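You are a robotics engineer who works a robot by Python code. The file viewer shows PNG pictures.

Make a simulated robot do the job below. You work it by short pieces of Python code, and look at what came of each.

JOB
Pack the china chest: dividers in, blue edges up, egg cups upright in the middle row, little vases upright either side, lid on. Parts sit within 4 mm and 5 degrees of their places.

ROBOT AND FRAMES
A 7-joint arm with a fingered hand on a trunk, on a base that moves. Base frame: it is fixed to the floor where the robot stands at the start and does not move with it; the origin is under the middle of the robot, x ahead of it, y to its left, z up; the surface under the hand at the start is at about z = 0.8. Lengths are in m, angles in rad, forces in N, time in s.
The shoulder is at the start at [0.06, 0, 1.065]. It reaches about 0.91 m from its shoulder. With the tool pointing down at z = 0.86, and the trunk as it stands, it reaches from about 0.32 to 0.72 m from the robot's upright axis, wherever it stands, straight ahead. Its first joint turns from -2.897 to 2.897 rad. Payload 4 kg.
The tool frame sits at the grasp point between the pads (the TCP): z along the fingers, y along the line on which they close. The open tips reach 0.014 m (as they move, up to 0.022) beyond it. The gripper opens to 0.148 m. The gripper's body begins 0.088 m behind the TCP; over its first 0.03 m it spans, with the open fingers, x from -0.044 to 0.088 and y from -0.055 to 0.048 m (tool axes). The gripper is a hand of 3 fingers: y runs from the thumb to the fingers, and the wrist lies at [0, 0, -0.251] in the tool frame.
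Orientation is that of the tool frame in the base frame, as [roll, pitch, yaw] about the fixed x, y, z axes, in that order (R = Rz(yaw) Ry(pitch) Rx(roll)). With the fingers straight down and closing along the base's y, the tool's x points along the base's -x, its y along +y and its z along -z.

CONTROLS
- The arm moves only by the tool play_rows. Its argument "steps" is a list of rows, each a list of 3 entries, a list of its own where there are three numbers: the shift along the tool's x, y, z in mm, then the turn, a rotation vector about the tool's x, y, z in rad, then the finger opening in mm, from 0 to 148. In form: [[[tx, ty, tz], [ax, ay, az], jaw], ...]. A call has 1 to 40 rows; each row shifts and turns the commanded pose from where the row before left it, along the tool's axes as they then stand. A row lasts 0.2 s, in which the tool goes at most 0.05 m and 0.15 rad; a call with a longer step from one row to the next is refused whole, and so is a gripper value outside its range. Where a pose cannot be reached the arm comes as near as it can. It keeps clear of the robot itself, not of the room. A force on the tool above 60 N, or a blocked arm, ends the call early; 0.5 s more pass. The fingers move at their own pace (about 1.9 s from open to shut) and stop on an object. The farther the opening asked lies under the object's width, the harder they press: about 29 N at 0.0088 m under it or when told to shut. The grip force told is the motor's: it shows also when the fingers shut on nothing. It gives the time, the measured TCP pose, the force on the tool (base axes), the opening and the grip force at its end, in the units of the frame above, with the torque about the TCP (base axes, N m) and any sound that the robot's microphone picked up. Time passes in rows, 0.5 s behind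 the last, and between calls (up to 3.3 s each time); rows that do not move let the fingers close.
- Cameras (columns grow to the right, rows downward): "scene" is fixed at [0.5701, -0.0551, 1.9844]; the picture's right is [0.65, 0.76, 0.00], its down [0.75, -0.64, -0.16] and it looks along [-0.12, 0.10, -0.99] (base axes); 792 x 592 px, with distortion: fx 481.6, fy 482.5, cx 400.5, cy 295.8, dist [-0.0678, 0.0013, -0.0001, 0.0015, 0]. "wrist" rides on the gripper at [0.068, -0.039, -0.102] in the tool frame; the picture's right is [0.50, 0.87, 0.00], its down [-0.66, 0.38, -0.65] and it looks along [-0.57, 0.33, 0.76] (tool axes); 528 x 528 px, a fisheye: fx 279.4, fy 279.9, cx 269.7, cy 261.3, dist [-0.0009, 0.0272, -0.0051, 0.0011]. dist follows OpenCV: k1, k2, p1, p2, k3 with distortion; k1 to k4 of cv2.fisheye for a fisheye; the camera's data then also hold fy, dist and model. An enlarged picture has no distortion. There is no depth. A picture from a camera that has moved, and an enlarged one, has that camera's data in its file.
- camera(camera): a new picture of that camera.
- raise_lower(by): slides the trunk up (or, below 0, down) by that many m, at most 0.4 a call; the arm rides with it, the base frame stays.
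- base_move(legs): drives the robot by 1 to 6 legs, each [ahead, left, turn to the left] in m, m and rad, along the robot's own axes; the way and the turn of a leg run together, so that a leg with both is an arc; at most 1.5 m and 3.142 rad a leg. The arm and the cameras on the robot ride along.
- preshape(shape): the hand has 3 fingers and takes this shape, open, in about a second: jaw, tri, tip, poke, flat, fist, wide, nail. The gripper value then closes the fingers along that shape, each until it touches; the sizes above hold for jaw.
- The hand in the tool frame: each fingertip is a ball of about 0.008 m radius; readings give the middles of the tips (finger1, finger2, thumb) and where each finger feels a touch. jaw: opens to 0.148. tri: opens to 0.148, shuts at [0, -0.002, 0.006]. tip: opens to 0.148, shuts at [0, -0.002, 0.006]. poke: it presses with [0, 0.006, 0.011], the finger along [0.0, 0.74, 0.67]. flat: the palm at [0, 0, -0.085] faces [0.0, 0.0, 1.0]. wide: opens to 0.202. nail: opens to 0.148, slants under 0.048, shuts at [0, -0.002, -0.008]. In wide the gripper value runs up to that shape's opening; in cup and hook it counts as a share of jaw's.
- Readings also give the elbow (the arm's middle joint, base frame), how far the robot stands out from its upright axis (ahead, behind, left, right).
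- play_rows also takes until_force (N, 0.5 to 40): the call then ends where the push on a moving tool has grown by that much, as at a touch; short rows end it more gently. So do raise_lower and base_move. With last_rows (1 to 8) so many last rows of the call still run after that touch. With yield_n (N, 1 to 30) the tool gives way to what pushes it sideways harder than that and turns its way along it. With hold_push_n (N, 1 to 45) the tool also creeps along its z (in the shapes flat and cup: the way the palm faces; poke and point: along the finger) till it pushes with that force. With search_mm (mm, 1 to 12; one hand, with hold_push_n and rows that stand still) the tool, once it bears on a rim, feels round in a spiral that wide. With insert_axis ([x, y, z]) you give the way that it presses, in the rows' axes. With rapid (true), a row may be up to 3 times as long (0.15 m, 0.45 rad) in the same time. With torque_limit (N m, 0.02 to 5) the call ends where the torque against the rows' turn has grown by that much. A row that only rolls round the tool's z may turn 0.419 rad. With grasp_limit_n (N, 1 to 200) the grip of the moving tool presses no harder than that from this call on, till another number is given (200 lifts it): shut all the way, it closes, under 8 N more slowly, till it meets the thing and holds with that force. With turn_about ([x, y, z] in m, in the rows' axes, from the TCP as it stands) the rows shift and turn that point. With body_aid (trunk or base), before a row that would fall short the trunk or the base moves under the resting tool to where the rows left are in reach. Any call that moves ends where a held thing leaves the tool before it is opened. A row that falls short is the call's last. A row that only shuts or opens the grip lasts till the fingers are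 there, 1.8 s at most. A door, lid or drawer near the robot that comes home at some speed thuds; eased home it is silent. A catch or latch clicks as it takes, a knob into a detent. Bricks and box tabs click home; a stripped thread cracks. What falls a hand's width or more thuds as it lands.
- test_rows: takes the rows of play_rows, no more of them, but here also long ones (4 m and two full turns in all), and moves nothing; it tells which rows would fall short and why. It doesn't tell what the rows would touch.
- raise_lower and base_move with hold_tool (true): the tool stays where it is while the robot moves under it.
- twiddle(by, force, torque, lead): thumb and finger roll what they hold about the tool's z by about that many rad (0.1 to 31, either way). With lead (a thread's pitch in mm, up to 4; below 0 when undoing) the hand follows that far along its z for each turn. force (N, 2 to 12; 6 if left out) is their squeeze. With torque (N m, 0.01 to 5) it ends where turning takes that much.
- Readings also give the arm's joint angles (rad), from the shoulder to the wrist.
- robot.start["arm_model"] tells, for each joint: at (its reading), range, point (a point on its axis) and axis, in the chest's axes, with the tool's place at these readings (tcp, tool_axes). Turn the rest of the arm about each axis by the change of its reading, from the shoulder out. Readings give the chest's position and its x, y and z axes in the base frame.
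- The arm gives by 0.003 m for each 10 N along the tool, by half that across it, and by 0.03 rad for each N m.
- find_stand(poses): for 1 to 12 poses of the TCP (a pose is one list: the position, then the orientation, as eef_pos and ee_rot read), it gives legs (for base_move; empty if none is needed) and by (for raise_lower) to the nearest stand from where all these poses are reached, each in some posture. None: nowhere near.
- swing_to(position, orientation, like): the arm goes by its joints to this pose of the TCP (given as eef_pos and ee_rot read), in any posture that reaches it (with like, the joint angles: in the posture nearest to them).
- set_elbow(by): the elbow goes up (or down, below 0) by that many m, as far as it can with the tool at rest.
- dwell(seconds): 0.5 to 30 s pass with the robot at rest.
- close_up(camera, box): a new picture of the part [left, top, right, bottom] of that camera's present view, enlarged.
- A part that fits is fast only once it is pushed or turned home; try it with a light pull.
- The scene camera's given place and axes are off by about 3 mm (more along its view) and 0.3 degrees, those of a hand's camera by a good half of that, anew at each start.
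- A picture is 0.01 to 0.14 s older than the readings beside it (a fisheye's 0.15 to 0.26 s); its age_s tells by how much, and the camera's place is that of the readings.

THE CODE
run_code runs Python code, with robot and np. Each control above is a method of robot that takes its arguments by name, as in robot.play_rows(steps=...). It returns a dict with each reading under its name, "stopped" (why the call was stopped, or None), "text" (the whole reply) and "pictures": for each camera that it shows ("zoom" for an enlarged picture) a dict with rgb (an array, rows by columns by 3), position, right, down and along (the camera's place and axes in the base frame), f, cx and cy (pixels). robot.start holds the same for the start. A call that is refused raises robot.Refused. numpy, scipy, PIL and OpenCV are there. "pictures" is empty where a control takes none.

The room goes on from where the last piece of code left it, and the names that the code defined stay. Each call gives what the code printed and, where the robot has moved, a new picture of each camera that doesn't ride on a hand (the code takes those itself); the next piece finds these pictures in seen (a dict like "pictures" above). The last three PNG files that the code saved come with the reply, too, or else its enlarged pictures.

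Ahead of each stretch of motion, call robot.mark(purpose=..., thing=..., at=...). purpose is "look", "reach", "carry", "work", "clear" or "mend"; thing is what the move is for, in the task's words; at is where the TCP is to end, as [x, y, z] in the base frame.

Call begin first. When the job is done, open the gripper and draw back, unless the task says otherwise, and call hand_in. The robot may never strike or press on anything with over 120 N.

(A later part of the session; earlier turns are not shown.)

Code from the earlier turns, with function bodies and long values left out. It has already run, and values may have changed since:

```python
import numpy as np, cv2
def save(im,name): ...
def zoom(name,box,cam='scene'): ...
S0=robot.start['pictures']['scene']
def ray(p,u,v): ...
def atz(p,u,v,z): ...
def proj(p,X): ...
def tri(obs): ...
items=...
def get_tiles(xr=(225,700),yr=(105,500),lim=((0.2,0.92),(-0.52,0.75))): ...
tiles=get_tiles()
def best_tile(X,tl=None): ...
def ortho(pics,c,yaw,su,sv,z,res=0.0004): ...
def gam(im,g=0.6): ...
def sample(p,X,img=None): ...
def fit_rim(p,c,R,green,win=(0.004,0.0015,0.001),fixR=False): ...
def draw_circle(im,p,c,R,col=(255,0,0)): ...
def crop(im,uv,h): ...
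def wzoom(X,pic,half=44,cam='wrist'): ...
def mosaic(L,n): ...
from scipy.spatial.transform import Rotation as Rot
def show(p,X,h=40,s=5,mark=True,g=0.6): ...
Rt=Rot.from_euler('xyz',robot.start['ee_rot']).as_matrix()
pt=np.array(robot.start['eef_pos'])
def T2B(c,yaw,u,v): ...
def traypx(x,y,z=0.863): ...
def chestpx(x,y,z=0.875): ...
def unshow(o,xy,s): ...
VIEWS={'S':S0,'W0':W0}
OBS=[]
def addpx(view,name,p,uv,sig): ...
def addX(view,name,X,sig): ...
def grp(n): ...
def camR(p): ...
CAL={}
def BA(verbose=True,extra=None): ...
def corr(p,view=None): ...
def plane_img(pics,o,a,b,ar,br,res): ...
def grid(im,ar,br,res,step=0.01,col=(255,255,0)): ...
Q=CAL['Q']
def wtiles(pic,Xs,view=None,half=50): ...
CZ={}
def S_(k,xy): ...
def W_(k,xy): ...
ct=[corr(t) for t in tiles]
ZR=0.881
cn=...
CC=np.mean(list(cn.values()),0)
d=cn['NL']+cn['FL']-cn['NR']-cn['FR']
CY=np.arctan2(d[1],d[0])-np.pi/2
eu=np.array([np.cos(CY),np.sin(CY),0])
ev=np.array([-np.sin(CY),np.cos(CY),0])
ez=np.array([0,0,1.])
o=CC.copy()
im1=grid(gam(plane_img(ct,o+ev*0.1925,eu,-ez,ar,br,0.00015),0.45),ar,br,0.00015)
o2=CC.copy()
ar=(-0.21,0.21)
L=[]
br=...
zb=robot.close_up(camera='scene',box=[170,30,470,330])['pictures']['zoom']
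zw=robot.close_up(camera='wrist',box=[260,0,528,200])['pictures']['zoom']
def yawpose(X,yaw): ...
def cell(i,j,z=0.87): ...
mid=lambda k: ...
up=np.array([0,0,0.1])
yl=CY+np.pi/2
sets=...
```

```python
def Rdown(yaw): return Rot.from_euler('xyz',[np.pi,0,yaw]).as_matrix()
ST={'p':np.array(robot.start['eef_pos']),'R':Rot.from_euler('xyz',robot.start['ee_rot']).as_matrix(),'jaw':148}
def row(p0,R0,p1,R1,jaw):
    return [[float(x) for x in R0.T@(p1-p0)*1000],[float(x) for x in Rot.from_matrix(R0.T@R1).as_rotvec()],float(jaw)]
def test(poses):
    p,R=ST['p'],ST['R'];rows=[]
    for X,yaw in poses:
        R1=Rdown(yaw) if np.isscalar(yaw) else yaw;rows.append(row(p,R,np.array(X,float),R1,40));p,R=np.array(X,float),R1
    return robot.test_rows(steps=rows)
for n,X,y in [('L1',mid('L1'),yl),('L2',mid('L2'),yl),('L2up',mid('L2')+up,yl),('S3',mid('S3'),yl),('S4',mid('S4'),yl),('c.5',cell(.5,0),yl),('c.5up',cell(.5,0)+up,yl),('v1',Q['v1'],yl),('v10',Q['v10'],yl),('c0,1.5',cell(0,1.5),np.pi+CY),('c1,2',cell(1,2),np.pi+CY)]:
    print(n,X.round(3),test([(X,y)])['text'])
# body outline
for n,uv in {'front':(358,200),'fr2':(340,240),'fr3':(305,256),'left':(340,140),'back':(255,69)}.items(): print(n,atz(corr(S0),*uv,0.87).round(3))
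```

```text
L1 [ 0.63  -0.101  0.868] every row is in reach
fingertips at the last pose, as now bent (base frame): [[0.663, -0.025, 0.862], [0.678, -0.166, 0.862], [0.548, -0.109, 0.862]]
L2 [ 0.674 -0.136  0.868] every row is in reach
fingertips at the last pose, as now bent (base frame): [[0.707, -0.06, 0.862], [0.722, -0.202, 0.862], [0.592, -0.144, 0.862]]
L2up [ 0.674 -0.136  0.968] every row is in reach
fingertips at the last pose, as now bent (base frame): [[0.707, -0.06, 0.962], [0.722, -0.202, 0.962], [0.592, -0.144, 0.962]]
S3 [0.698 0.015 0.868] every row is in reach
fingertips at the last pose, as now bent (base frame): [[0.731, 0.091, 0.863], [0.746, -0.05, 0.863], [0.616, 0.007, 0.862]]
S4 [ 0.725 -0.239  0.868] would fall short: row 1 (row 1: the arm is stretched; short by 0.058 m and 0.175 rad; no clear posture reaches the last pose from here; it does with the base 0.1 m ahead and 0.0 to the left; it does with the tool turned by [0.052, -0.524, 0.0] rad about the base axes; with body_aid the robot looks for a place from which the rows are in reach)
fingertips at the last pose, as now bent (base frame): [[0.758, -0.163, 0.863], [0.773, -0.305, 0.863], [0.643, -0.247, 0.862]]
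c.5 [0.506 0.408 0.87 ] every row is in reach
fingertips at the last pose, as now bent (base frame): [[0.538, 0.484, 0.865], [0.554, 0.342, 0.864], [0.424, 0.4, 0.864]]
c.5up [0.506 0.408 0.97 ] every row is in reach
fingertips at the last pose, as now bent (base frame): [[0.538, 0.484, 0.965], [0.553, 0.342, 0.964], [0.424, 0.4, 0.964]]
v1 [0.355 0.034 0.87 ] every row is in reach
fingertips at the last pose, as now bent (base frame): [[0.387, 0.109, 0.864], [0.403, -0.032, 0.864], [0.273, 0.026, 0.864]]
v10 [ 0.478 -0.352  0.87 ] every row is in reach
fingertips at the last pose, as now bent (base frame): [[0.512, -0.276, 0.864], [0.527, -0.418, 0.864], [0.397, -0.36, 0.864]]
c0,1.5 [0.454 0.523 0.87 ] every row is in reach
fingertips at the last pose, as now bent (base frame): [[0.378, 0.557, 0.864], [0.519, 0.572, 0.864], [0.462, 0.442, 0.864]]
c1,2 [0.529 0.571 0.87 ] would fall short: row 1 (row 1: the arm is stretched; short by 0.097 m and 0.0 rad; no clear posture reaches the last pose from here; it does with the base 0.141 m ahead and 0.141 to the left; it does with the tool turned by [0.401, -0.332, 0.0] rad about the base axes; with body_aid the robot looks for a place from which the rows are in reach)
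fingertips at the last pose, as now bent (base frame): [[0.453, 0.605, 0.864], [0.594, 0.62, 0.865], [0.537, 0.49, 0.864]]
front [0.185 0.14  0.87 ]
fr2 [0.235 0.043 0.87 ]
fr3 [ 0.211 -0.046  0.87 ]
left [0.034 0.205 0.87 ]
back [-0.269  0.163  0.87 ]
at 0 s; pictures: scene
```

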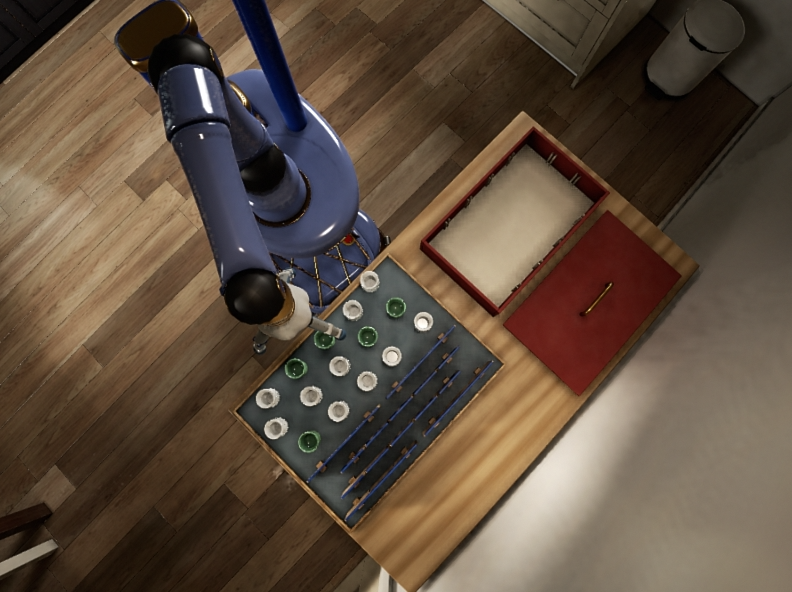

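```python
from scipy.spatial.transform import Slerp
LOG=[]
def upd(r,quiet=False):
    ST['p']=np.array(r['eef_pos']);ST['R']=Rot.from_euler('xyz',r['ee_rot']).as_matrix();ST['r']=r;LOG.append(r)
    if not quiet:
        print('t',r['time_s'],'p',r['eef_pos'],'rot',r['ee_rot'],'F',r['contact_force'],'T',r['wrist_torque'],'gap',r['finger_gap'],'gf',r['gripper_force'],'stop',r['stopped'])
        for l in r['text'].split('\n'):
            if any(w in l for w in ('touch','sound','short','heard')): print('   ',l)
    return r
def curve(P,rad):
    """polyline with rounded corners"""
    P=[np.array(p,float) for p in P];out=[P[0]]
    for i in range(1,len(P)-1):
        a,b,c=P[i-1],P[i],P[i+1];la,lc=np.linalg.norm(b-a),np.linalg.norm(c-b)
        ri=rad[i-1] if np.ndim(rad) else rad
        ri=(ri,ri) if np.ndim(ri)==0 else ri
        ra=min(ri[0],la*(0.5 if i>1 else 1));rc=min(ri[1],lc*(0.5 if i<len(P)-2 else 1))
        s=b+(a-b)*ra/max(la,1e-9);e=b+(c-b)*rc/max(lc,1e-9)
        for t in np.linspace(0,1,25): out.append((1-t)**2*s+2*t*(1-t)*b+t*t*e)
    out.append(P[-1]);out=np.array(out)
    s=np.r_[0,np.cumsum(np.linalg.norm(np.diff(out,axis=0),axis=1))];S=np.linspace(0,s[-1],600)
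    return np.stack([np.interp(S,s+np.arange(len(s))*1e-12,out[:,k]) for k in range(3)],1),S
def plan(P,R1=None,jaw=None,rad=0.04,v=0.042,acc=0.016,rw=(0,1),jw=(0,0.6),wmax=0.135,turn=None,v0=0.004,v1=0.004):
    """rows from the measured pose through P; rw, jw: parts of the way (shares, or metres from start / from end if rwm) in which it turns and opens"""
    p0,R0=ST['p'],ST['R'];R1=R0 if R1 is None else (Rdown(R1) if np.isscalar(R1) else R1)
    j0=ST['jaw'];j1=j0 if jaw is None else jaw
    C,S=curve([p0]+list(P),rad);Ls=max(S[-1],1e-6)
    rv=Rot.from_matrix(R0.T@R1).as_rotvec()
    if turn is not None and np.linalg.norm(rv)>1 and np.sign(-rv[2])!=np.sign(turn): rv=rv*(1-2*np.pi/np.linalg.norm(rv))
    u=np.clip((S/Ls-rw[0])/(rw[1]-rw[0]),0,1);u=0.5*u+0.5*(3*u*u-2*u**3)
    vv=np.minimum(v,np.minimum(np.sqrt(v0**2+2*acc*S),np.sqrt(v1**2+2*acc*(Ls-S))))
    dt=np.maximum(np.diff(S)/((vv[1:]+vv[:-1])/2),np.diff(u)*np.linalg.norm(rv)/wmax)
    T=np.r_[0,np.cumsum(dt)]+np.arange(len(S))*1e-12;n=max(1,int(np.ceil(T[-1])))
    rows=[];p,R=p0,R0
    for t in np.linspace(0,T[-1],n+1)[1:]:
        q=np.array([np.interp(t,T,C[:,k]) for k in range(3)]);Rq=R0@Rot.from_rotvec(rv*np.interp(t,T,u)).as_matrix()
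        w=np.clip((np.interp(t,T,S)/Ls-jw[0])/(jw[1]-jw[0]),0,1) if S[-1]>1e-6 else 1
        rows.append(row(p,R,q,Rq,j0+(j1-j0)*w));p,R=q,Rq
    return rows,j1
def go(P,R1=None,jaw=None,check=True,kw={},still=0,quiet=False,**k):
    rows,j1=plan(P,R1,jaw,**k);rows+=[[[0,0,0],[0,0,0],j1]]*still
    assert len(rows)<=40,len(rows)
    if check:
        t=robot.test_rows(steps=rows)['text']
        if not t.startswith('every row'): print(t);raise RuntimeError('reach')
    r=robot.play_rows(steps=rows,**kw);ST['jaw']=j1;return upd(r,quiet)
def wpic(name=None):
    p=robot.camera(camera='wrist')['pictures']['wrist']
    if name: VIEWS[name]=p;POSE[name]=(ST['p'].copy(),ST['R'].copy())
    return p
POSE={'W0':(pt,Rt)}
def V3(X,z): return np.array([X[0],X[1],z])
DY=0.1044;du=np.array([np.cos(DY),np.sin(DY),0]);dv=np.array([-np.sin(DY),np.cos(DY),0])
hov=V3(mid('L1')+du*0.0033,0.935)
robot.mark(purpose='reach',thing='long divider',at=[float(x) for x in V3(hov,0.862)])
r=upd(robot.base_move(legs=[[0.06,-0.06,0]]));print(r['text'])
W1=wpic('W1');save(cv2.resize(W1['rgb'],None,fx=2,fy=2,interpolation=cv2.INTER_CUBIC),'w.png')
```

```text
t 1.3 p [0.4353, -0.1884, 1.1351] rot [-3.141, -0.002, 3.14] F [0.0, 0.6, 1.2] T [0.03, 0.03, 0.0] gap 0.1478 gf 0.1 stop None
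time_s: 1.3
eef_pos: [0.4353, -0.1884, 1.1351]
ee_rot: [-3.141, -0.002, 3.14]
contact_force: [0.0, 0.6, 1.2]
wrist_torque: [0.03, 0.03, 0.0]
finger_gap: 0.1478
gripper_force: 0.1
shape: jaw
fingertips: [[0.0708, 0.0406, 0.0062], [-0.0712, 0.0404, 0.0064], [0.0003, -0.0824, 0.0066]]
joint angles: [0.003, -0.07, -0.36, 1.803, -0.024, 1.403, -1.929]
elbow: [0.1304, -0.0746, 1.406]
trunk travel left (down, up): [-0.5, 0.09]
robot x, y, heading: [0.0578, -0.0574, -0.001]
stands out: [0.458, 0.337, 0.328, 0.311]
chest position: [0.0614, -0.0609, 1.0653]
chest axes: [[1.0, 0.0, -0.0003], [0.0, 1.0, 0.0004], [0.0003, -0.0004, 1.0]]
at 1 s; pictures: scene, w.png
```

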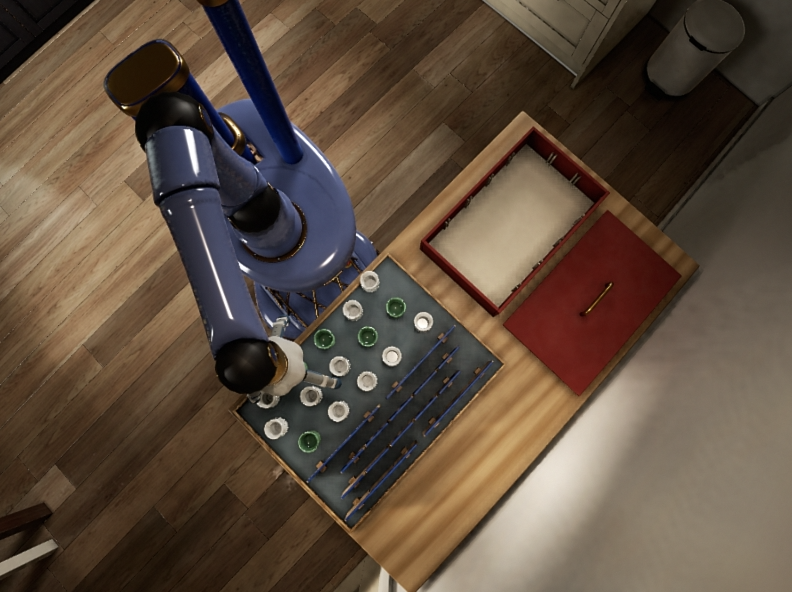

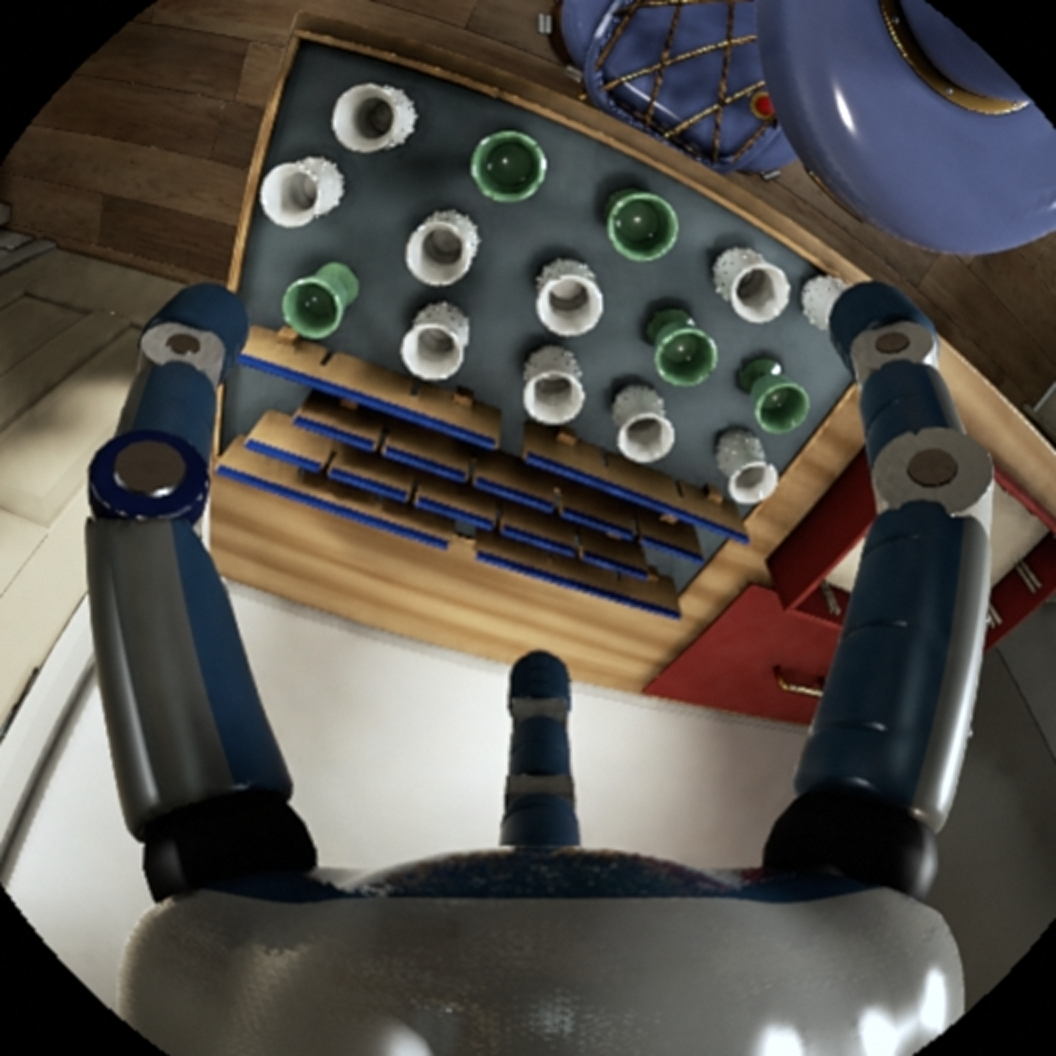

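```python
RR={'v':0.0220,'g':0.02296}
ONTRAY=set(items)
def add_view(name,keys=None,qmin=0.8,verbose=True):
    p=VIEWS[name];pc=corr(p);n=0
    for k in sorted(keys or ONTRAY):
        X=CAL['Q'][k];u,v=proj(pc,X)[0]
        if not(25<u<503 and 25<v<430) or np.hypot(u-270,v-261)>270: continue
        dist=np.linalg.norm(X-pc['position']);half=int(np.clip(280*0.034/dist,44,120))
        t=wzoom(X,pc,half);tc=corr(t)
        try: c,R,q=fit_rim(tc,X,RR[k[0]],k[0]=='g',win=(0.003,0.0012,0.0008))
        except Exception as e: continue
        ok=q>=qmin and abs(R-RR[k[0]])<0.0005
        if verbose: print(k,((c-X)*1e3).round(1)[:2],round(R*1e3,2),round(q,2),ok,end=' | ')
        if ok: addpx(name,k,t,proj(tc,c)[0],max(0.0005,0.00015/dist));n+=1
    print('added',n)
add_view('W1');BA()
r=go([hov+[0,0,0.05],hov],yl,32,rad=0.05,rw=(0,0.85),jw=(0,0.5));print(r['text'])
W2=wpic('W2');save(cv2.resize(W2['rgb'],None,fx=2,fy=2,interpolation=cv2.INTER_CUBIC),'w.png')
```

```text
g1 [1.3 0.3] 22.95 1.0 True | g2 [1.3 0.3] 22.96 1.0 True | g3 [1.4 0.2] 22.94 1.0 True | g4 [1.4 0.2] 22.93 1.0 True | g5 [1.2 0.3] 22.95 0.98 True | v1 [ 0.4 -0.5] 22.72 0.36 False | v10 [1.4 0.4] 21.94 0.81 True | v2 [1.3 0.2] 21.96 0.98 True | v3 [1.3 0.3] 21.97 1.0 True | v4 [1.3 0.4] 21.99 0.99 True | v5 [1.4 0.4] 21.98 0.98 True | v6 [1.3 0.3] 21.99 0.97 True | v7 [1.4 0.3] 21.95 0.99 True | v8 [1.3 0.2] 21.95 0.95 True | v9 [1.5 0.3] 21.94 0.88 True | added 14
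cost 5.1887984122179045 n 64
scene [-1.61  1.78  3.03  5.35  1.84  2.93] [2.53 2.4  4.27 2.19 2.39 2.57]
wrist [-0.74 -0.1   0.36  1.5  -0.67  0.28] [1.62 1.66 1.63 1.53 1.95 2.06]
W0 [ 0.44  0.06 -0.14  0.09 -0.36  0.02]
W1 [-0.39 -0.1   0.11 -0.25  0.54 -0.12]
{'cup': (np.float64(0.8645), np.float64(0.0031)), 'div': (np.float64(0.8667), np.float64(0.0031)), 'vase': (np.float64(0.8685), np.float64(0.003))}
[]
xy sd [2.34 2.41]
t 4.6 p [0.6334, -0.0986, 0.9361] rot [-3.141, -0.005, 1.681] F [0.4, 0.4, 0.3] T [-0.01, 0.03, -0.02] gap 0.0318 gf 0.1 stop None
time_s: 4.6
eef_pos: [0.6334, -0.0986, 0.9361]
ee_rot: [-3.141, -0.005, 1.681]
contact_force: [0.4, 0.4, 0.3]
wrist_torque: [-0.01, 0.03, -0.02]
finger_gap: 0.0318
gripper_force: 0.1
shape: jaw
fingertips: [[0.0214, 0.011, 0.0063], [-0.0206, 0.0118, 0.0054], [-0.0002, -0.0242, 0.0061]]
joint angles: [-0.157, 0.62, -0.344, 1.518, 0.232, 1.044, -0.353]
elbow: [0.3406, -0.0351, 1.3212]
joints allow a turn about the tool's z of: [3.84, -3.491]
trunk travel left (down, up): [-0.5, 0.09]
robot x, y, heading: [0.0575, -0.0571, -0.001]
stands out: [0.623, 0.336, 0.329, 0.311]
chest position: [0.0605, -0.0601, 1.0643]
chest axes: [[1.0, 0.0, 0.0], [0.0, 1.0, -0.0001], [0.0, 0.0001, 1.0]]
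at 5 s; pictures: scene, w.png
```

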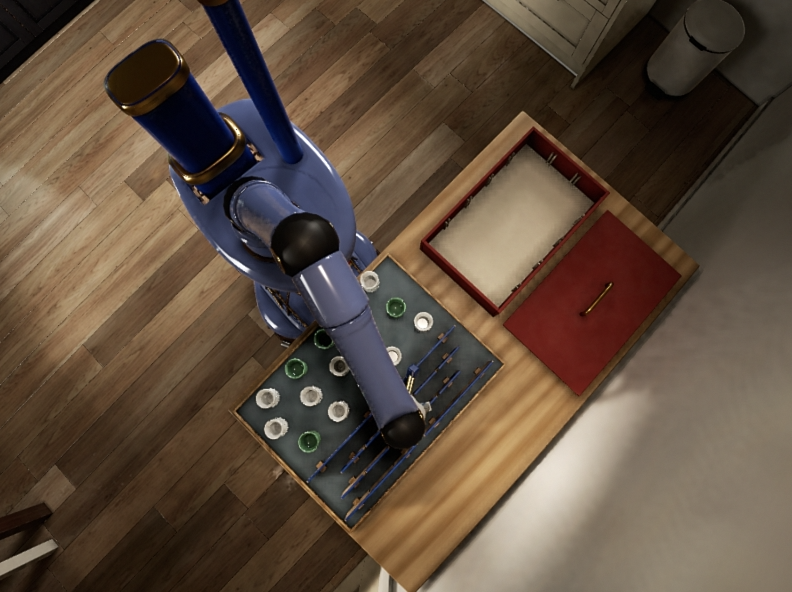

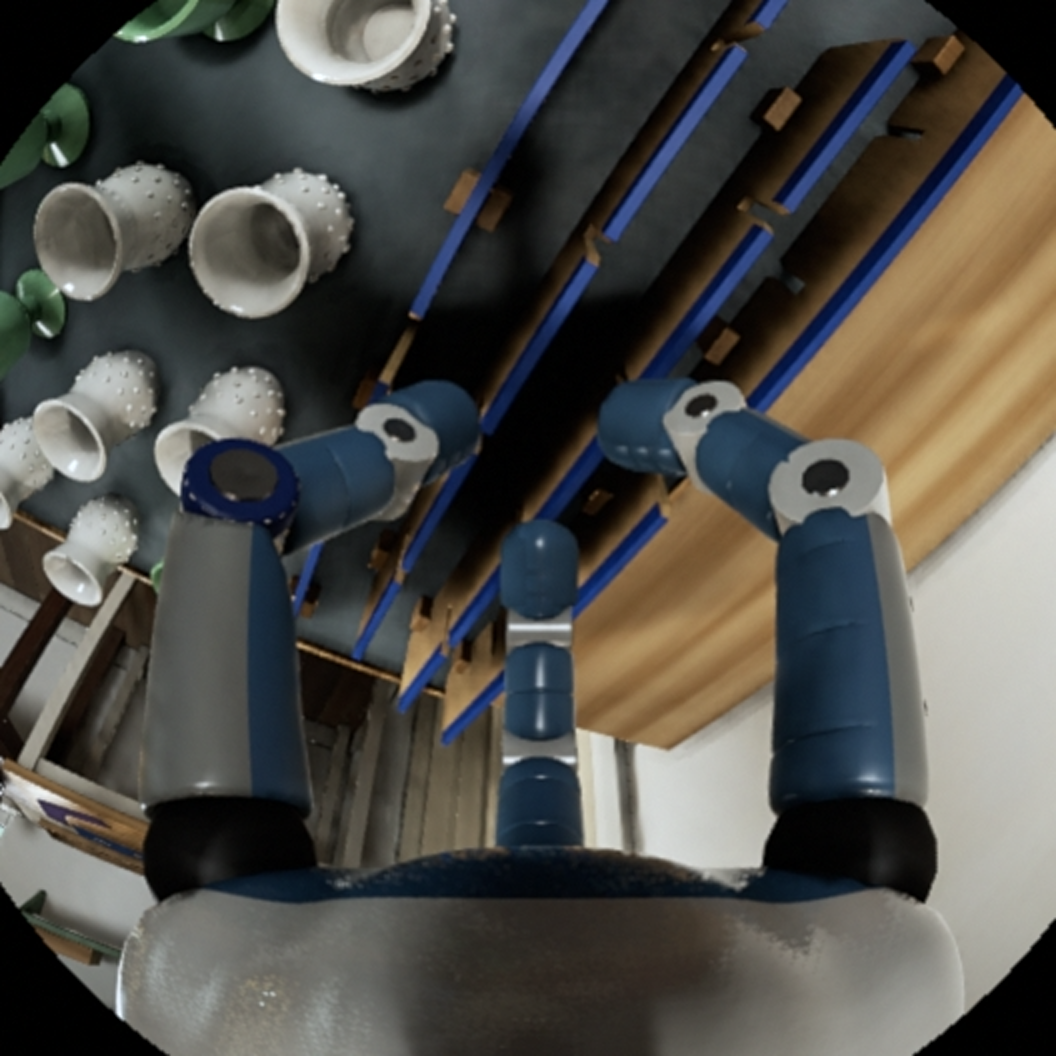

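```python
add_view('W2',qmin=0.7);BA()
L=[];PK={}
for k in ['L1b','L2b','S4b','S1b','L2a','S4a','S2b','S2a']:
    X=CAL['Q'][k];t=wzoom(X,W2);c,o=show(corr(t,'W2'),X,40,4);L.append(c);PK[k]=(t,o)
save(mosaic(L,4),'ew.png')
def finger_profile(off=0.0095,view=None):
    wz=[corr(robot.close_up(camera='wrist',box=b)['pictures']['zoom'],view) for b in ([70,140,270,340],[40,260,240,460])]
    ar=(0.0,0.09);br=(-0.11,0.03);L=[]
    for off in (0,off):
        im=plane_img(wz,ST['p']+ST['R'][:,0]*off,-ST['R'][:,1],ST['R'][:,2],ar,br,0.0002);L.append(grid(gam(im),ar,br,0.0002))
    return np.hstack(L)
save(finger_profile(view='W2'),'fing.png')
```

```text
g5 [-1.2 -0.3] 23.45 0.48 False | v10 [-1.9 -0.3] 22.21 0.82 True | v5 [-2.1  1. ] 22.16 0.91 True | v6 [-1.7  0.9] 22.17 0.95 True | v7 [-1.9  0.4] 22.14 0.96 True | v8 [-1.6  0.5] 22.1 0.71 True | added 5
cost 6.251463751872179 n 69
scene [-1.8   2.15  1.07  5.75  1.83  3.49] [2.38 2.24 2.75 2.04 2.17 2.48]
wrist [-0.14  0.87  0.92  1.48 -0.3  -0.08] [0.78 1.29 1.33 1.26 1.78 1.99]
W0 [ 0.47  0.02 -0.06  0.04 -0.45  0.08]
W1 [-0.45  0.    0.18 -0.11  0.6  -0.01]
W2 [ 0.03 -0.08 -0.12  0.03  0.09 -0.09]
{'cup': (np.float64(0.866), np.float64(0.0021)), 'div': (np.float64(0.8681), np.float64(0.0021)), 'vase': (np.float64(0.87), np.float64(0.0021))}
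[]
xy sd [1.04 1.21]
at 5 s; pictures: ew.png, fing.png
```

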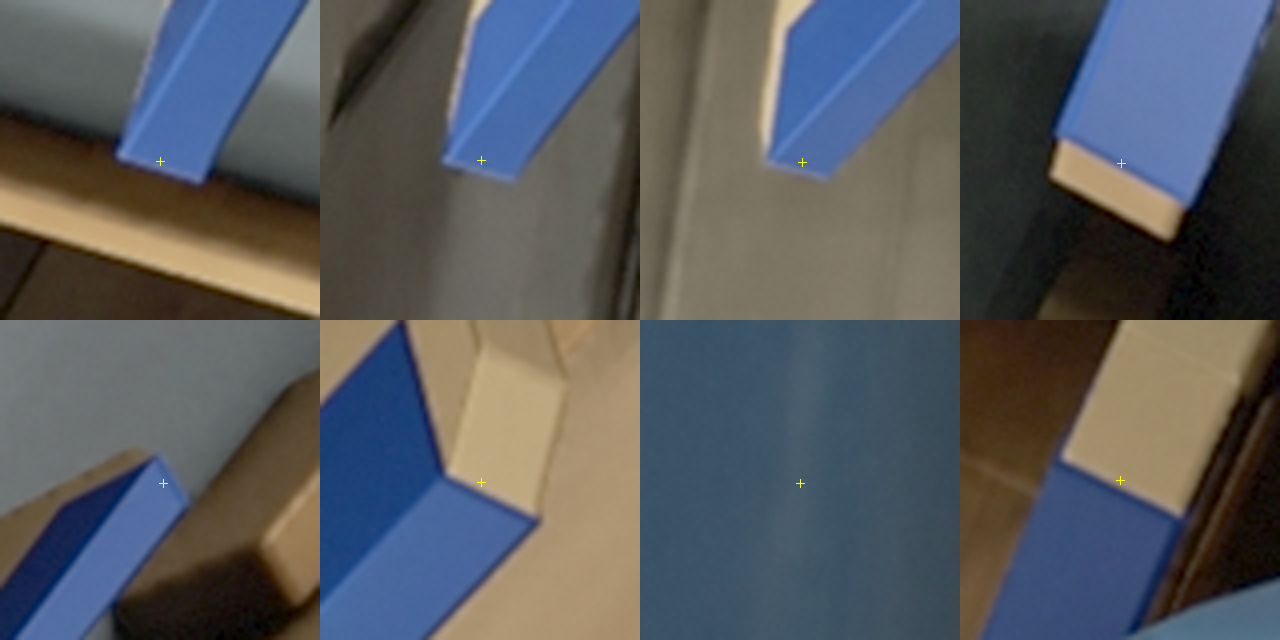

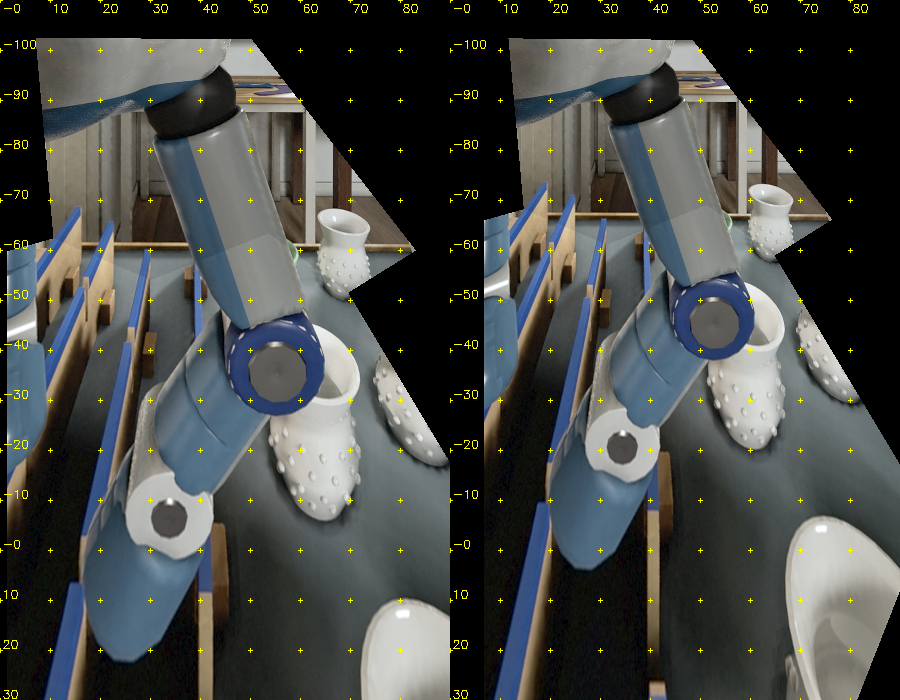

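```python
for k,xy in {'L1b':(160.5,169.5),'L2b':(159.5,171.5),'S4b':(157.5,170),'S1b':(164.5,170),'L2a':(174,159.5),'S4a':(172.5,177),'S2a':(162,169)}.items():
    addpx('W2',k,PK[k][0],unshow(PK[k][1],xy,4),0.0007)
# chest features seen from the start
for n,sx,wk,wx in [('bot',('botNR',(116,120)),'rimNR',(175,147)),('rimFR',('rimFR',(123,117)),'rimFR',(170,196)),('rimNL',('rimNL',(122,120)),'rimNL',(210,175)),('lidNR',('lidNR',(123,119)),'lidNR',(178,157))]:
    addpx('S',n,CZ[sx[0]][0],unshow(CZ[sx[0]][1],sx[1],4),0.0004);addpx('W0',n,CZ[wk][3],unshow(CZ[wk][4],wx,2),0.0015)
for n,xy in [('rimFL',(126,121)),('rimNR',(130,120))]: addpx('S',n,CZ[n][0],unshow(CZ[n][1],xy,4),0.0004)
BA()
def layout():
    global Q,CC,CY,eu,ev,DY,du,dv
    Q=CAL['Q'];ys=[]
    for k in ['S1','S2','S3','S4','L1','L2']:
        a,b=Q[k+'a'],Q[k+'b'];d=a-b;ys.append(np.arctan2(d[1],d[0])-np.pi/2);print(k,((a+b)/2).round(4),'len',np.linalg.norm(d).round(4),'yaw',ys[-1].round(4))
    DY=np.median(ys);du=np.array([np.cos(DY),np.sin(DY),0]);dv=np.array([-np.sin(DY),np.cos(DY),0])
    CC=np.mean([Q['rim'+n] for n in ('NL','FL','FR','NR')],0);d=Q['rimNL']+Q['rimFL']-Q['rimNR']-Q['rimFR'];CY=np.arctan2(d[1],d[0])-np.pi/2
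    eu=np.array([np.cos(CY),np.sin(CY),0]);ev=np.array([-np.sin(CY),np.cos(CY),0]);print('chest',CC.round(4),CY,np.linalg.norm(d)/2)
layout()
for v in POSE:
    p,R=POSE[v];print(v,R.T@(VIEWS[v]['position']-p),Rot.from_matrix(R.T@camR(VIEWS[v])).as_rotvec())
```

```text
cost 10.356581524342614 n 86
scene [-2.    1.91  0.35  5.82  1.49  3.41] [2.34 2.08 2.67 1.92 2.12 2.47]
wrist [-0.12  1.12  1.01  1.23 -0.83 -0.57] [0.75 1.29 1.33 1.03 1.74 1.96]
W0 [ 0.47 -0.   -0.06  0.34 -0.7  -0.14]
W1 [-0.44  0.04  0.24  0.18  0.64 -0.15]
W2 [ 0.03 -0.09 -0.18  0.07  0.79  0.27]
{'bot': (np.float64(0.8042), np.float64(0.0028)), 'cup': (np.float64(0.8666), np.float64(0.002)), 'div': (np.float64(0.869), np.float64(0.002)), 'lid': (np.float64(0.8133), np.float64(0.0027)), 'rim': (np.float64(0.8818), np.float64(0.0023)), 'vase': (np.float64(0.8707), np.float64(0.002))}
[]
xy sd [1.03 1.16]
S1 [0.5798 0.0035 0.869 ] len 0.2273 yaw 0.106
S2 [ 0.6068 -0.2502  0.869 ] len 0.2275 yaw 0.1058
S3 [0.6988 0.0163 0.869 ] len 0.2275 yaw 0.1053
S4 [ 0.7258 -0.2375  0.869 ] len 0.2274 yaw 0.1067
L1 [ 0.6309 -0.0993  0.869 ] len 0.389 yaw 0.1056
L2 [ 0.6748 -0.1346  0.869 ] len 0.3889 yaw 0.106
chest [0.4672 0.4046 0.8818] 0.10611033978007334 0.4097590917155731
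W0 [ 0.06843803 -0.04056867 -0.1011393 ] [-0.64740678 -0.37326059  0.99948323]
W1 [ 0.06704095 -0.03886651 -0.1012431 ] [-0.64798962 -0.37287495  0.99926911]
W2 [ 0.06511734 -0.03838733 -0.10185296] [-0.64627127 -0.37290558  1.00474388]
at 5 s; pictures: none, as the robot has not moved
```

```python
a_=np.arctan2(0.654,0.7565)
mr=np.array([0.5,np.sqrt(3)/2,0]);ma=np.array([-np.sin(a_)*np.sqrt(3)/2,np.sin(a_)*0.5,np.cos(a_)]);MC=np.stack([mr,np.cross(ma,mr),ma],1)
MP=np.array([0.0676,-0.039,-0.1016])
def toolpose(p,view=None):
    C=camR(p);o=np.array(p['position'])
    if view:
        i=[v for v in VIEWS if v!='S' and any(ob[0]==v for ob in OBS)].index(view);e=CAL['x'][12+6*i:18+6*i];o=o+e[:3];C=Rot.from_rotvec(e[3:]).as_matrix()@C
    R=C@MC.T;return o-R@MP,R
def rpy(R): 
    e=Rot.from_matrix(R@Rot.from_euler('x',np.pi).as_matrix().T).as_euler('xyz');return e.round(4)
for v in POSE:
    p,R=toolpose(VIEWS[v]);p2,R2=toolpose(VIEWS[v],v);print(v,p.round(4),rpy(R),p2.round(4),rpy(R2),'| reading',POSE[v][0],rpy(POSE[v][1]))
print(hov,yl)
for i in range(3):
    p=robot.camera(camera='wrist')['pictures']['wrist'];pp,R=toolpose(p);print(pp.round(4),rpy(R))
print(robot.test_rows(steps=[[[0,0,0],[0,0,0],32]])['text'])
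print(robot.test_rows(steps=[[[0,0,0],[0,0,0],32]]))
```

```text
W0 [ 0.3748 -0.129   1.1347] [-0.0004 -0.0003  3.1411] [ 0.3753 -0.129   1.1347] [-0.0008  0.0004  3.141 ] | reading [ 0.3755 -0.1276  1.135 ] [ 0.0006 -0.002   3.14  ]
W1 [ 0.436  -0.188   1.1349] [-0.001  -0.0002  3.1415] [ 0.4355 -0.188   1.1351] [-0.0012 -0.0009  3.1414] | reading [ 0.4353 -0.1884  1.1351] [ 0.0006 -0.002   3.14  ]
W2 [ 0.6342 -0.1011  0.9364] [-0.001  -0.0053  1.6774] [ 0.6342 -0.1012  0.9362] [-0.0002 -0.0054  1.6776] | reading [ 0.6334 -0.0986  0.9361] [ 0.0006 -0.005   1.681 ]
[ 0.63316495 -0.10028477  0.935     ] 1.675670396376569
[ 0.6342 -0.1011  0.9364] [-0.001  -0.0053  1.6774]
[ 0.6342 -0.1011  0.9364] [-0.001  -0.0053  1.6774]
[ 0.6342 -0.1011  0.9364] [-0.001  -0.0053  1.6774]
every row is in reach
fingertips at the last pose, as now bent (base frame): [[0.643, -0.077, 0.929], [0.648, -0.119, 0.929], [0.61, -0.102, 0.929]]
{'stopped': None, 'text': 'every row is in reach\nfingertips at the last pose, as now bent (base frame): [[0.643, -0.077, 0.929], [0.648, -0.119, 0.929], [0.61, -0.102, 0.929]]', 'every row is in reach': '', 'fingertips at the last pose, as now bent (base frame)': [[0.643, -0.077, 0.929], [0.648, -0.119, 0.929], [0.61, -0.102, 0.929]], 'pictures': {}}
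at 5 s; pictures: scene
```

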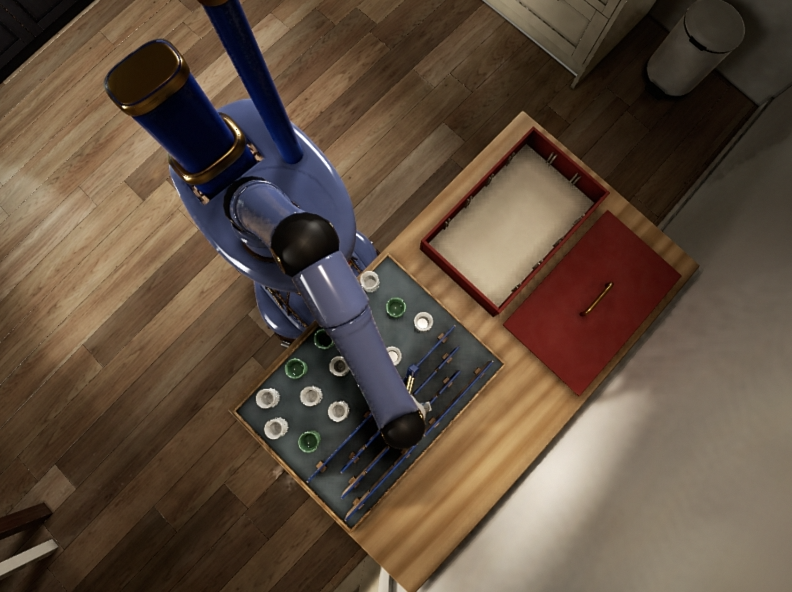

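```python
def sync(view=None):
    p=wpic(view);ST['p'],ST['R']=toolpose(p);ST['pic']=p;return p
def shut(jaw=0,n=2,**kw):
    r=robot.play_rows(steps=[[[0,0,0],[0,0,0],jaw]]*n,**kw);ST['jaw']=jaw;return upd(r)
def wshow(p,name='w.png'): save(cv2.resize(gam(p['rgb'],0.8),None,fx=2,fy=2,interpolation=cv2.INTER_CUBIC),name)
sync();yl=DY+np.pi/2
g=V3(mid('L1')+du*0.0034,0.863)
robot.mark(purpose='reach',thing='long divider',at=[float(x) for x in g])
r=go([V3(g,0.895),g],yl,28,rad=0.015,rw=(0,0.5),jw=(0,0.4),v=0.025,acc=0.008)
p=sync('W3');print(ST['p'].round(4),rpy(ST['R']),g.round(4),yl);wshow(p)
```

```text
t 6.2 p [0.634, -0.0978, 0.8619] rot [3.137, 0.002, 1.68] F [-0.1, 0.6, 0.2] T [0.01, -0.02, 0.04] gap 0.0278 gf 0.1 stop None
[ 0.6332 -0.0984  0.8622] [-0.0054  0.0013  1.6792] [ 0.6343 -0.0989  0.863 ] 1.6767041365238877
at 6 s; pictures: scene, w.png
```

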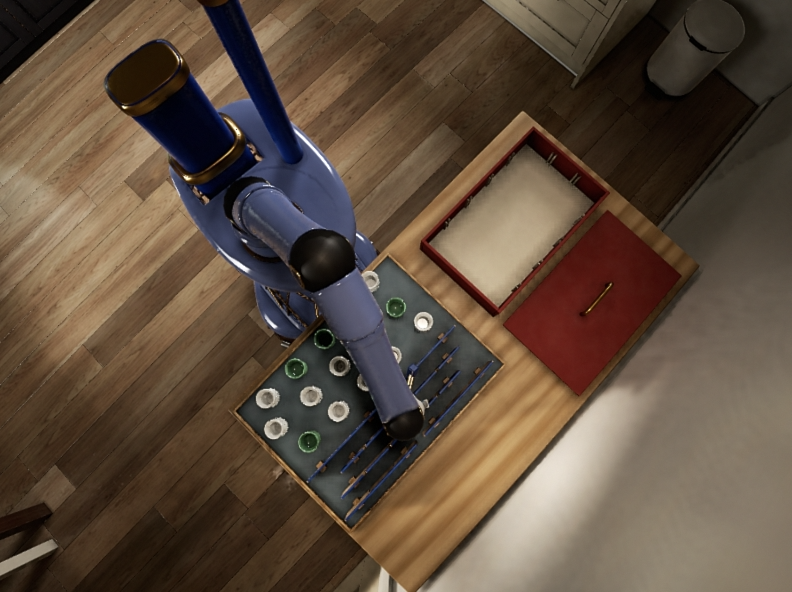

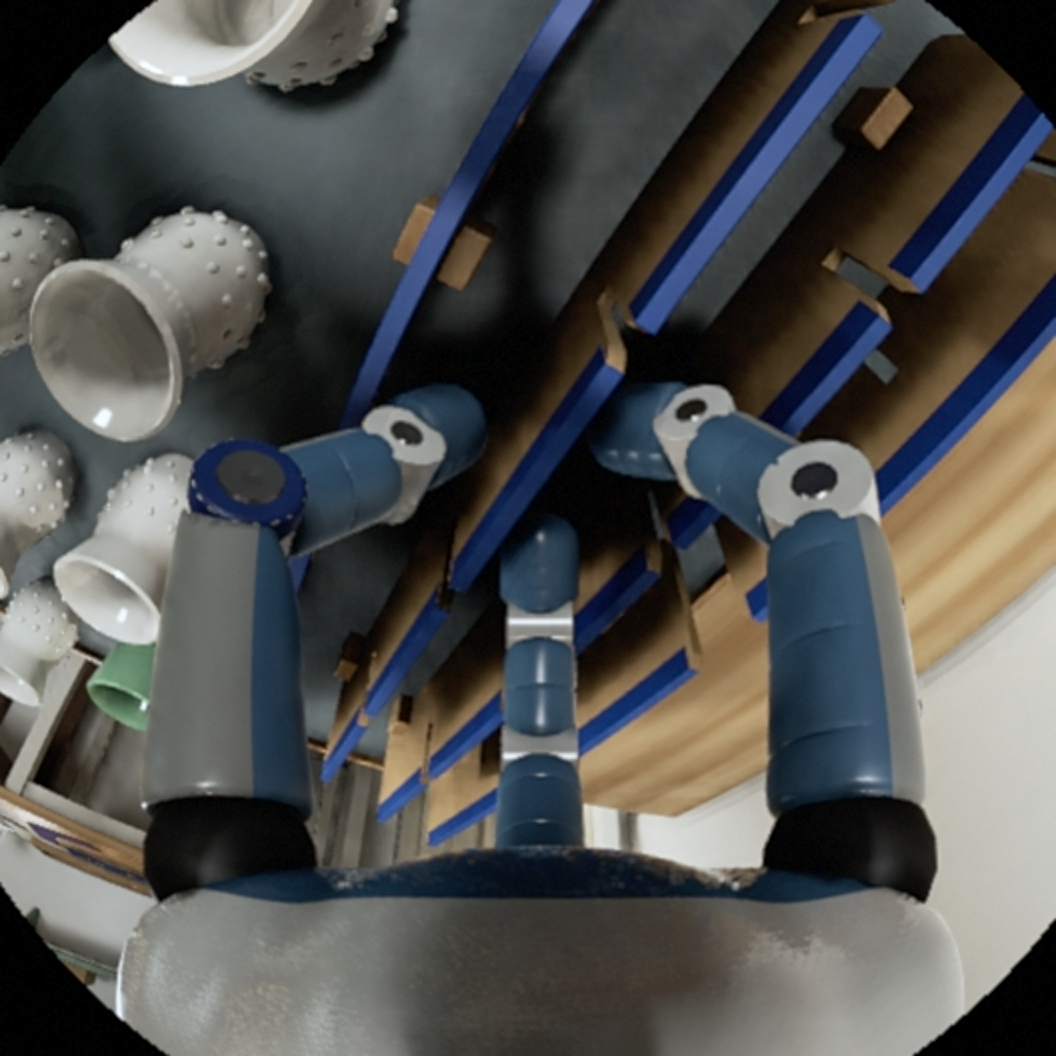

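```python
add_view('W3',qmin=0.7)
r=shut(0,1);print(r['text'])
p=sync();print(ST['p'].round(4),rpy(ST['R']));wshow(p)
```

```text
g5 [-0.9  1.2] 23.51 0.56 False | v6 [-1.4  0.7] 21.78 0.96 True | v8 [-1.2  1.1] 21.93 0.64 False | added 1
t 7.7 p [0.634, -0.0978, 0.8618] rot [3.137, 0.003, 1.68] F [-0.2, 0.4, 1.0] T [-0.06, 0.02, 0.0] gap 0.0036 gf 28.8 stop None
    touch: [[0.0033, 0.0021, 0.0057], [-0.0026, 0.0023, 0.0057], [0.0001, -0.0051, 0.0059]]
time_s: 7.7
eef_pos: [0.634, -0.0978, 0.8618]
ee_rot: [3.137, 0.003, 1.68]
contact_force: [-0.2, 0.4, 1.0]
mean force: [-0.22, -0.17, 0.23]
wrist_torque: [-0.06, 0.02, 0.0]
finger_gap: 0.0036
gripper_force: 28.8
shape: jaw
fingertips: [[0.0058, 0.005, 0.005], [-0.0052, 0.0047, 0.0053], [0.0001, -0.0092, 0.0044]]
touch: [[0.0033, 0.0021, 0.0057], [-0.0026, 0.0023, 0.0057], [0.0001, -0.0051, 0.0059]]
joint angles: [-0.162, 0.73, -0.339, 1.587, 0.291, 0.869, -0.391]
elbow: [0.3674, -0.0342, 1.2908]
joints allow a turn about the tool's z of: [3.84, -3.491]
trunk travel left (down, up): [-0.5, 0.09]
robot x, y, heading: [0.0575, -0.0571, -0.001]
stands out: [0.624, 0.336, 0.329, 0.311]
chest position: [0.0605, -0.0601, 1.0638]
chest axes: [[1.0, 0.0, -0.0001], [0.0, 1.0, -0.0001], [0.0001, 0.0001, 1.0]]
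[ 0.6332 -0.0983  0.8621] [-0.0053  0.0015  1.6793]
at 8 s; pictures: scene, w.png
```

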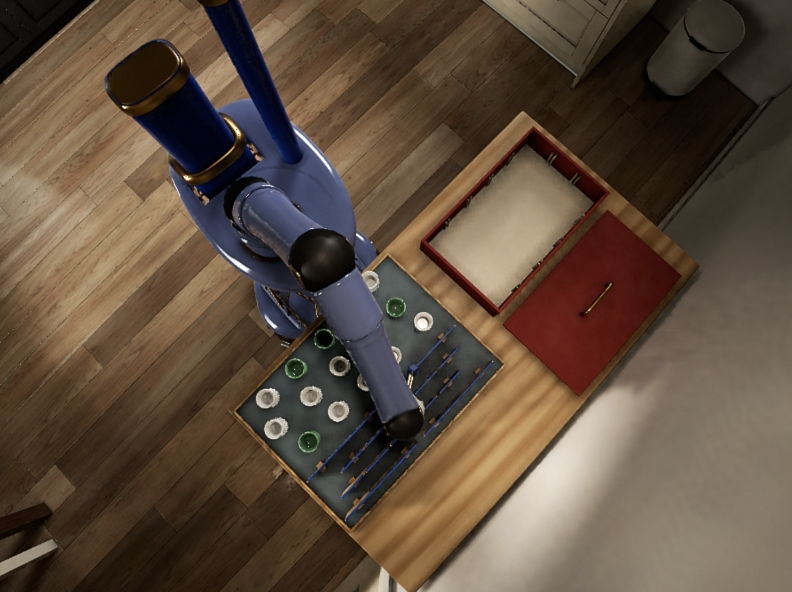

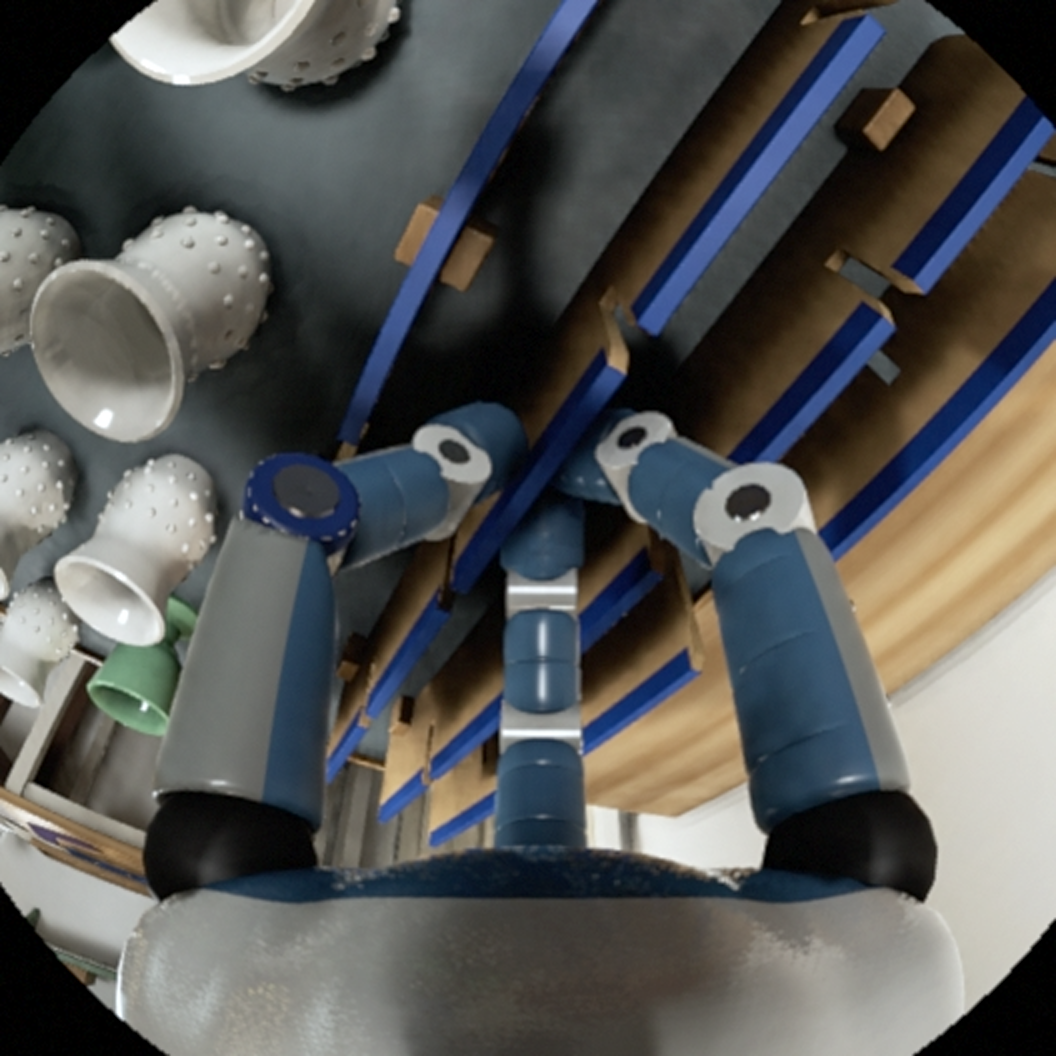

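```python
save(finger_profile(),'fing.png')
BA();layout()
PG=(ST['p'].copy(),ST['R'].copy())
def pitchc(i,j,z): 
    X=CC+eu*0.0796*i+ev*0.0796*j;X[2]=z;return X
print(PG[1].T@(mid('L1')-PG[0]))
```

```text
cost 12.380707346870235 n 87
scene [-2.01  2.04  0.21  6.14  1.65  3.55] [2.34 2.08 2.49 1.91 2.11 2.48]
wrist [ 0.3   1.21  1.14  1.25 -0.63 -0.73] [0.72 1.29 1.34 1.02 1.74 1.96]
W0 [ 0.45 -0.   -0.06  0.36 -0.64 -0.21]
W1 [-0.46  0.05  0.23  0.21  0.68 -0.2 ]
W2 [-0.51  0.25 -0.16  0.15  1.16  0.08]
W3 [ 0.58 -0.36 -0.01 -0.18 -0.29  0.37]
{'bot': (np.float64(0.8042), np.float64(0.0027)), 'cup': (np.float64(0.8667), np.float64(0.0019)), 'div': (np.float64(0.869), np.float64(0.0019)), 'lid': (np.float64(0.8133), np.float64(0.0026)), 'rim': (np.float64(0.8818), np.float64(0.0022)), 'vase': (np.float64(0.8707), np.float64(0.0019))}
[]
xy sd [0.99 1.  ]
S1 [0.5796 0.004  0.869 ] len 0.2273 yaw 0.1062
S2 [ 0.6067 -0.2497  0.869 ] len 0.2274 yaw 0.1059
S3 [0.6986 0.0168 0.869 ] len 0.2275 yaw 0.1054
S4 [ 0.7256 -0.237   0.869 ] len 0.2273 yaw 0.1068
L1 [ 0.6307 -0.0988  0.869 ] len 0.3889 yaw 0.1057
L2 [ 0.6746 -0.1341  0.869 ] len 0.3888 yaw 0.106
chest [0.467  0.4051 0.8818] 0.10625917154005138 0.4098258382642366
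[-0.00023972 -0.00250049 -0.00688861]
at 8 s; pictures: fing.png
```

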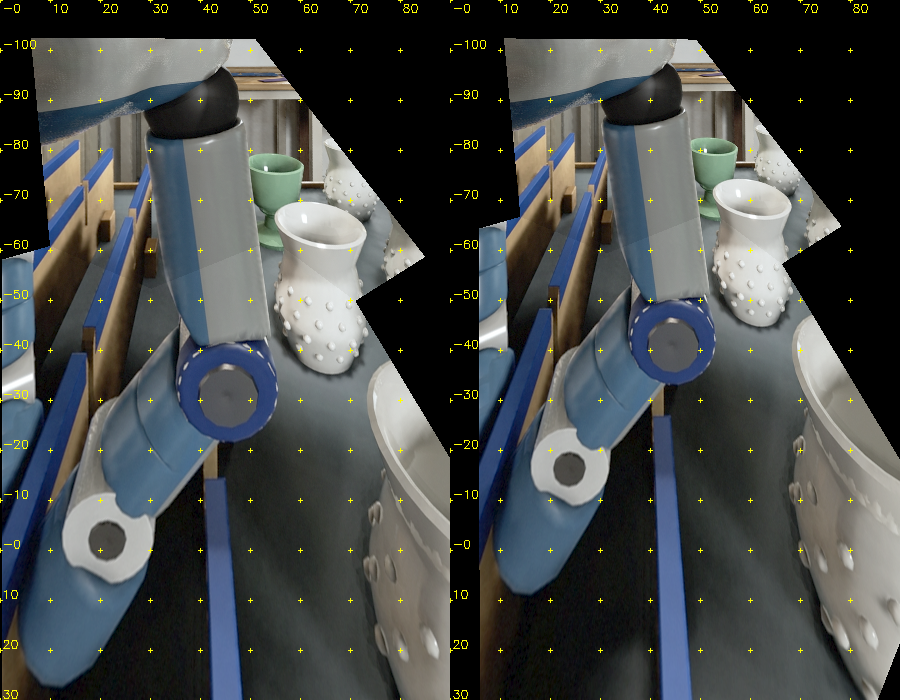

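```python
yc=CY+np.pi/2
tgt=pitchc(0.5,0,0.863)+eu*0.0024
robot.mark(purpose='carry',thing='long divider',at=[float(x) for x in tgt])
r=go([V3(ST['p'],0.965),V3(tgt,0.965),V3(tgt,0.943)],yc,rad=[(0.03,0.06),(0.08,0.02)],v=0.04,acc=0.01,rw=(0.1,0.8))
p=sync('W4');print(ST['p'].round(4),rpy(ST['R']),tgt.round(4),yc);wshow(p)
zc=robot.close_up(camera='scene',box=[410,110,630,330])['pictures']['zoom'];save(gam(zc['rgb']),'s.png')
```

```text
t 12.5 p [0.511, 0.4101, 0.9406] rot [3.141, 0.003, 1.675] F [-0.2, 0.3, -0.8] T [0.01, 0.03, -0.01] gap 0.0035 gf 29.2 stop None
    touch: [-, -, [0.0002, -0.0042, 0.0043]]
[0.5107 0.4096 0.9417] [0.0015 0.0032 1.6771] [0.5089 0.4096 0.863 ] 1.677055498334948
at 13 s; pictures: scene, w.png, s.png
```

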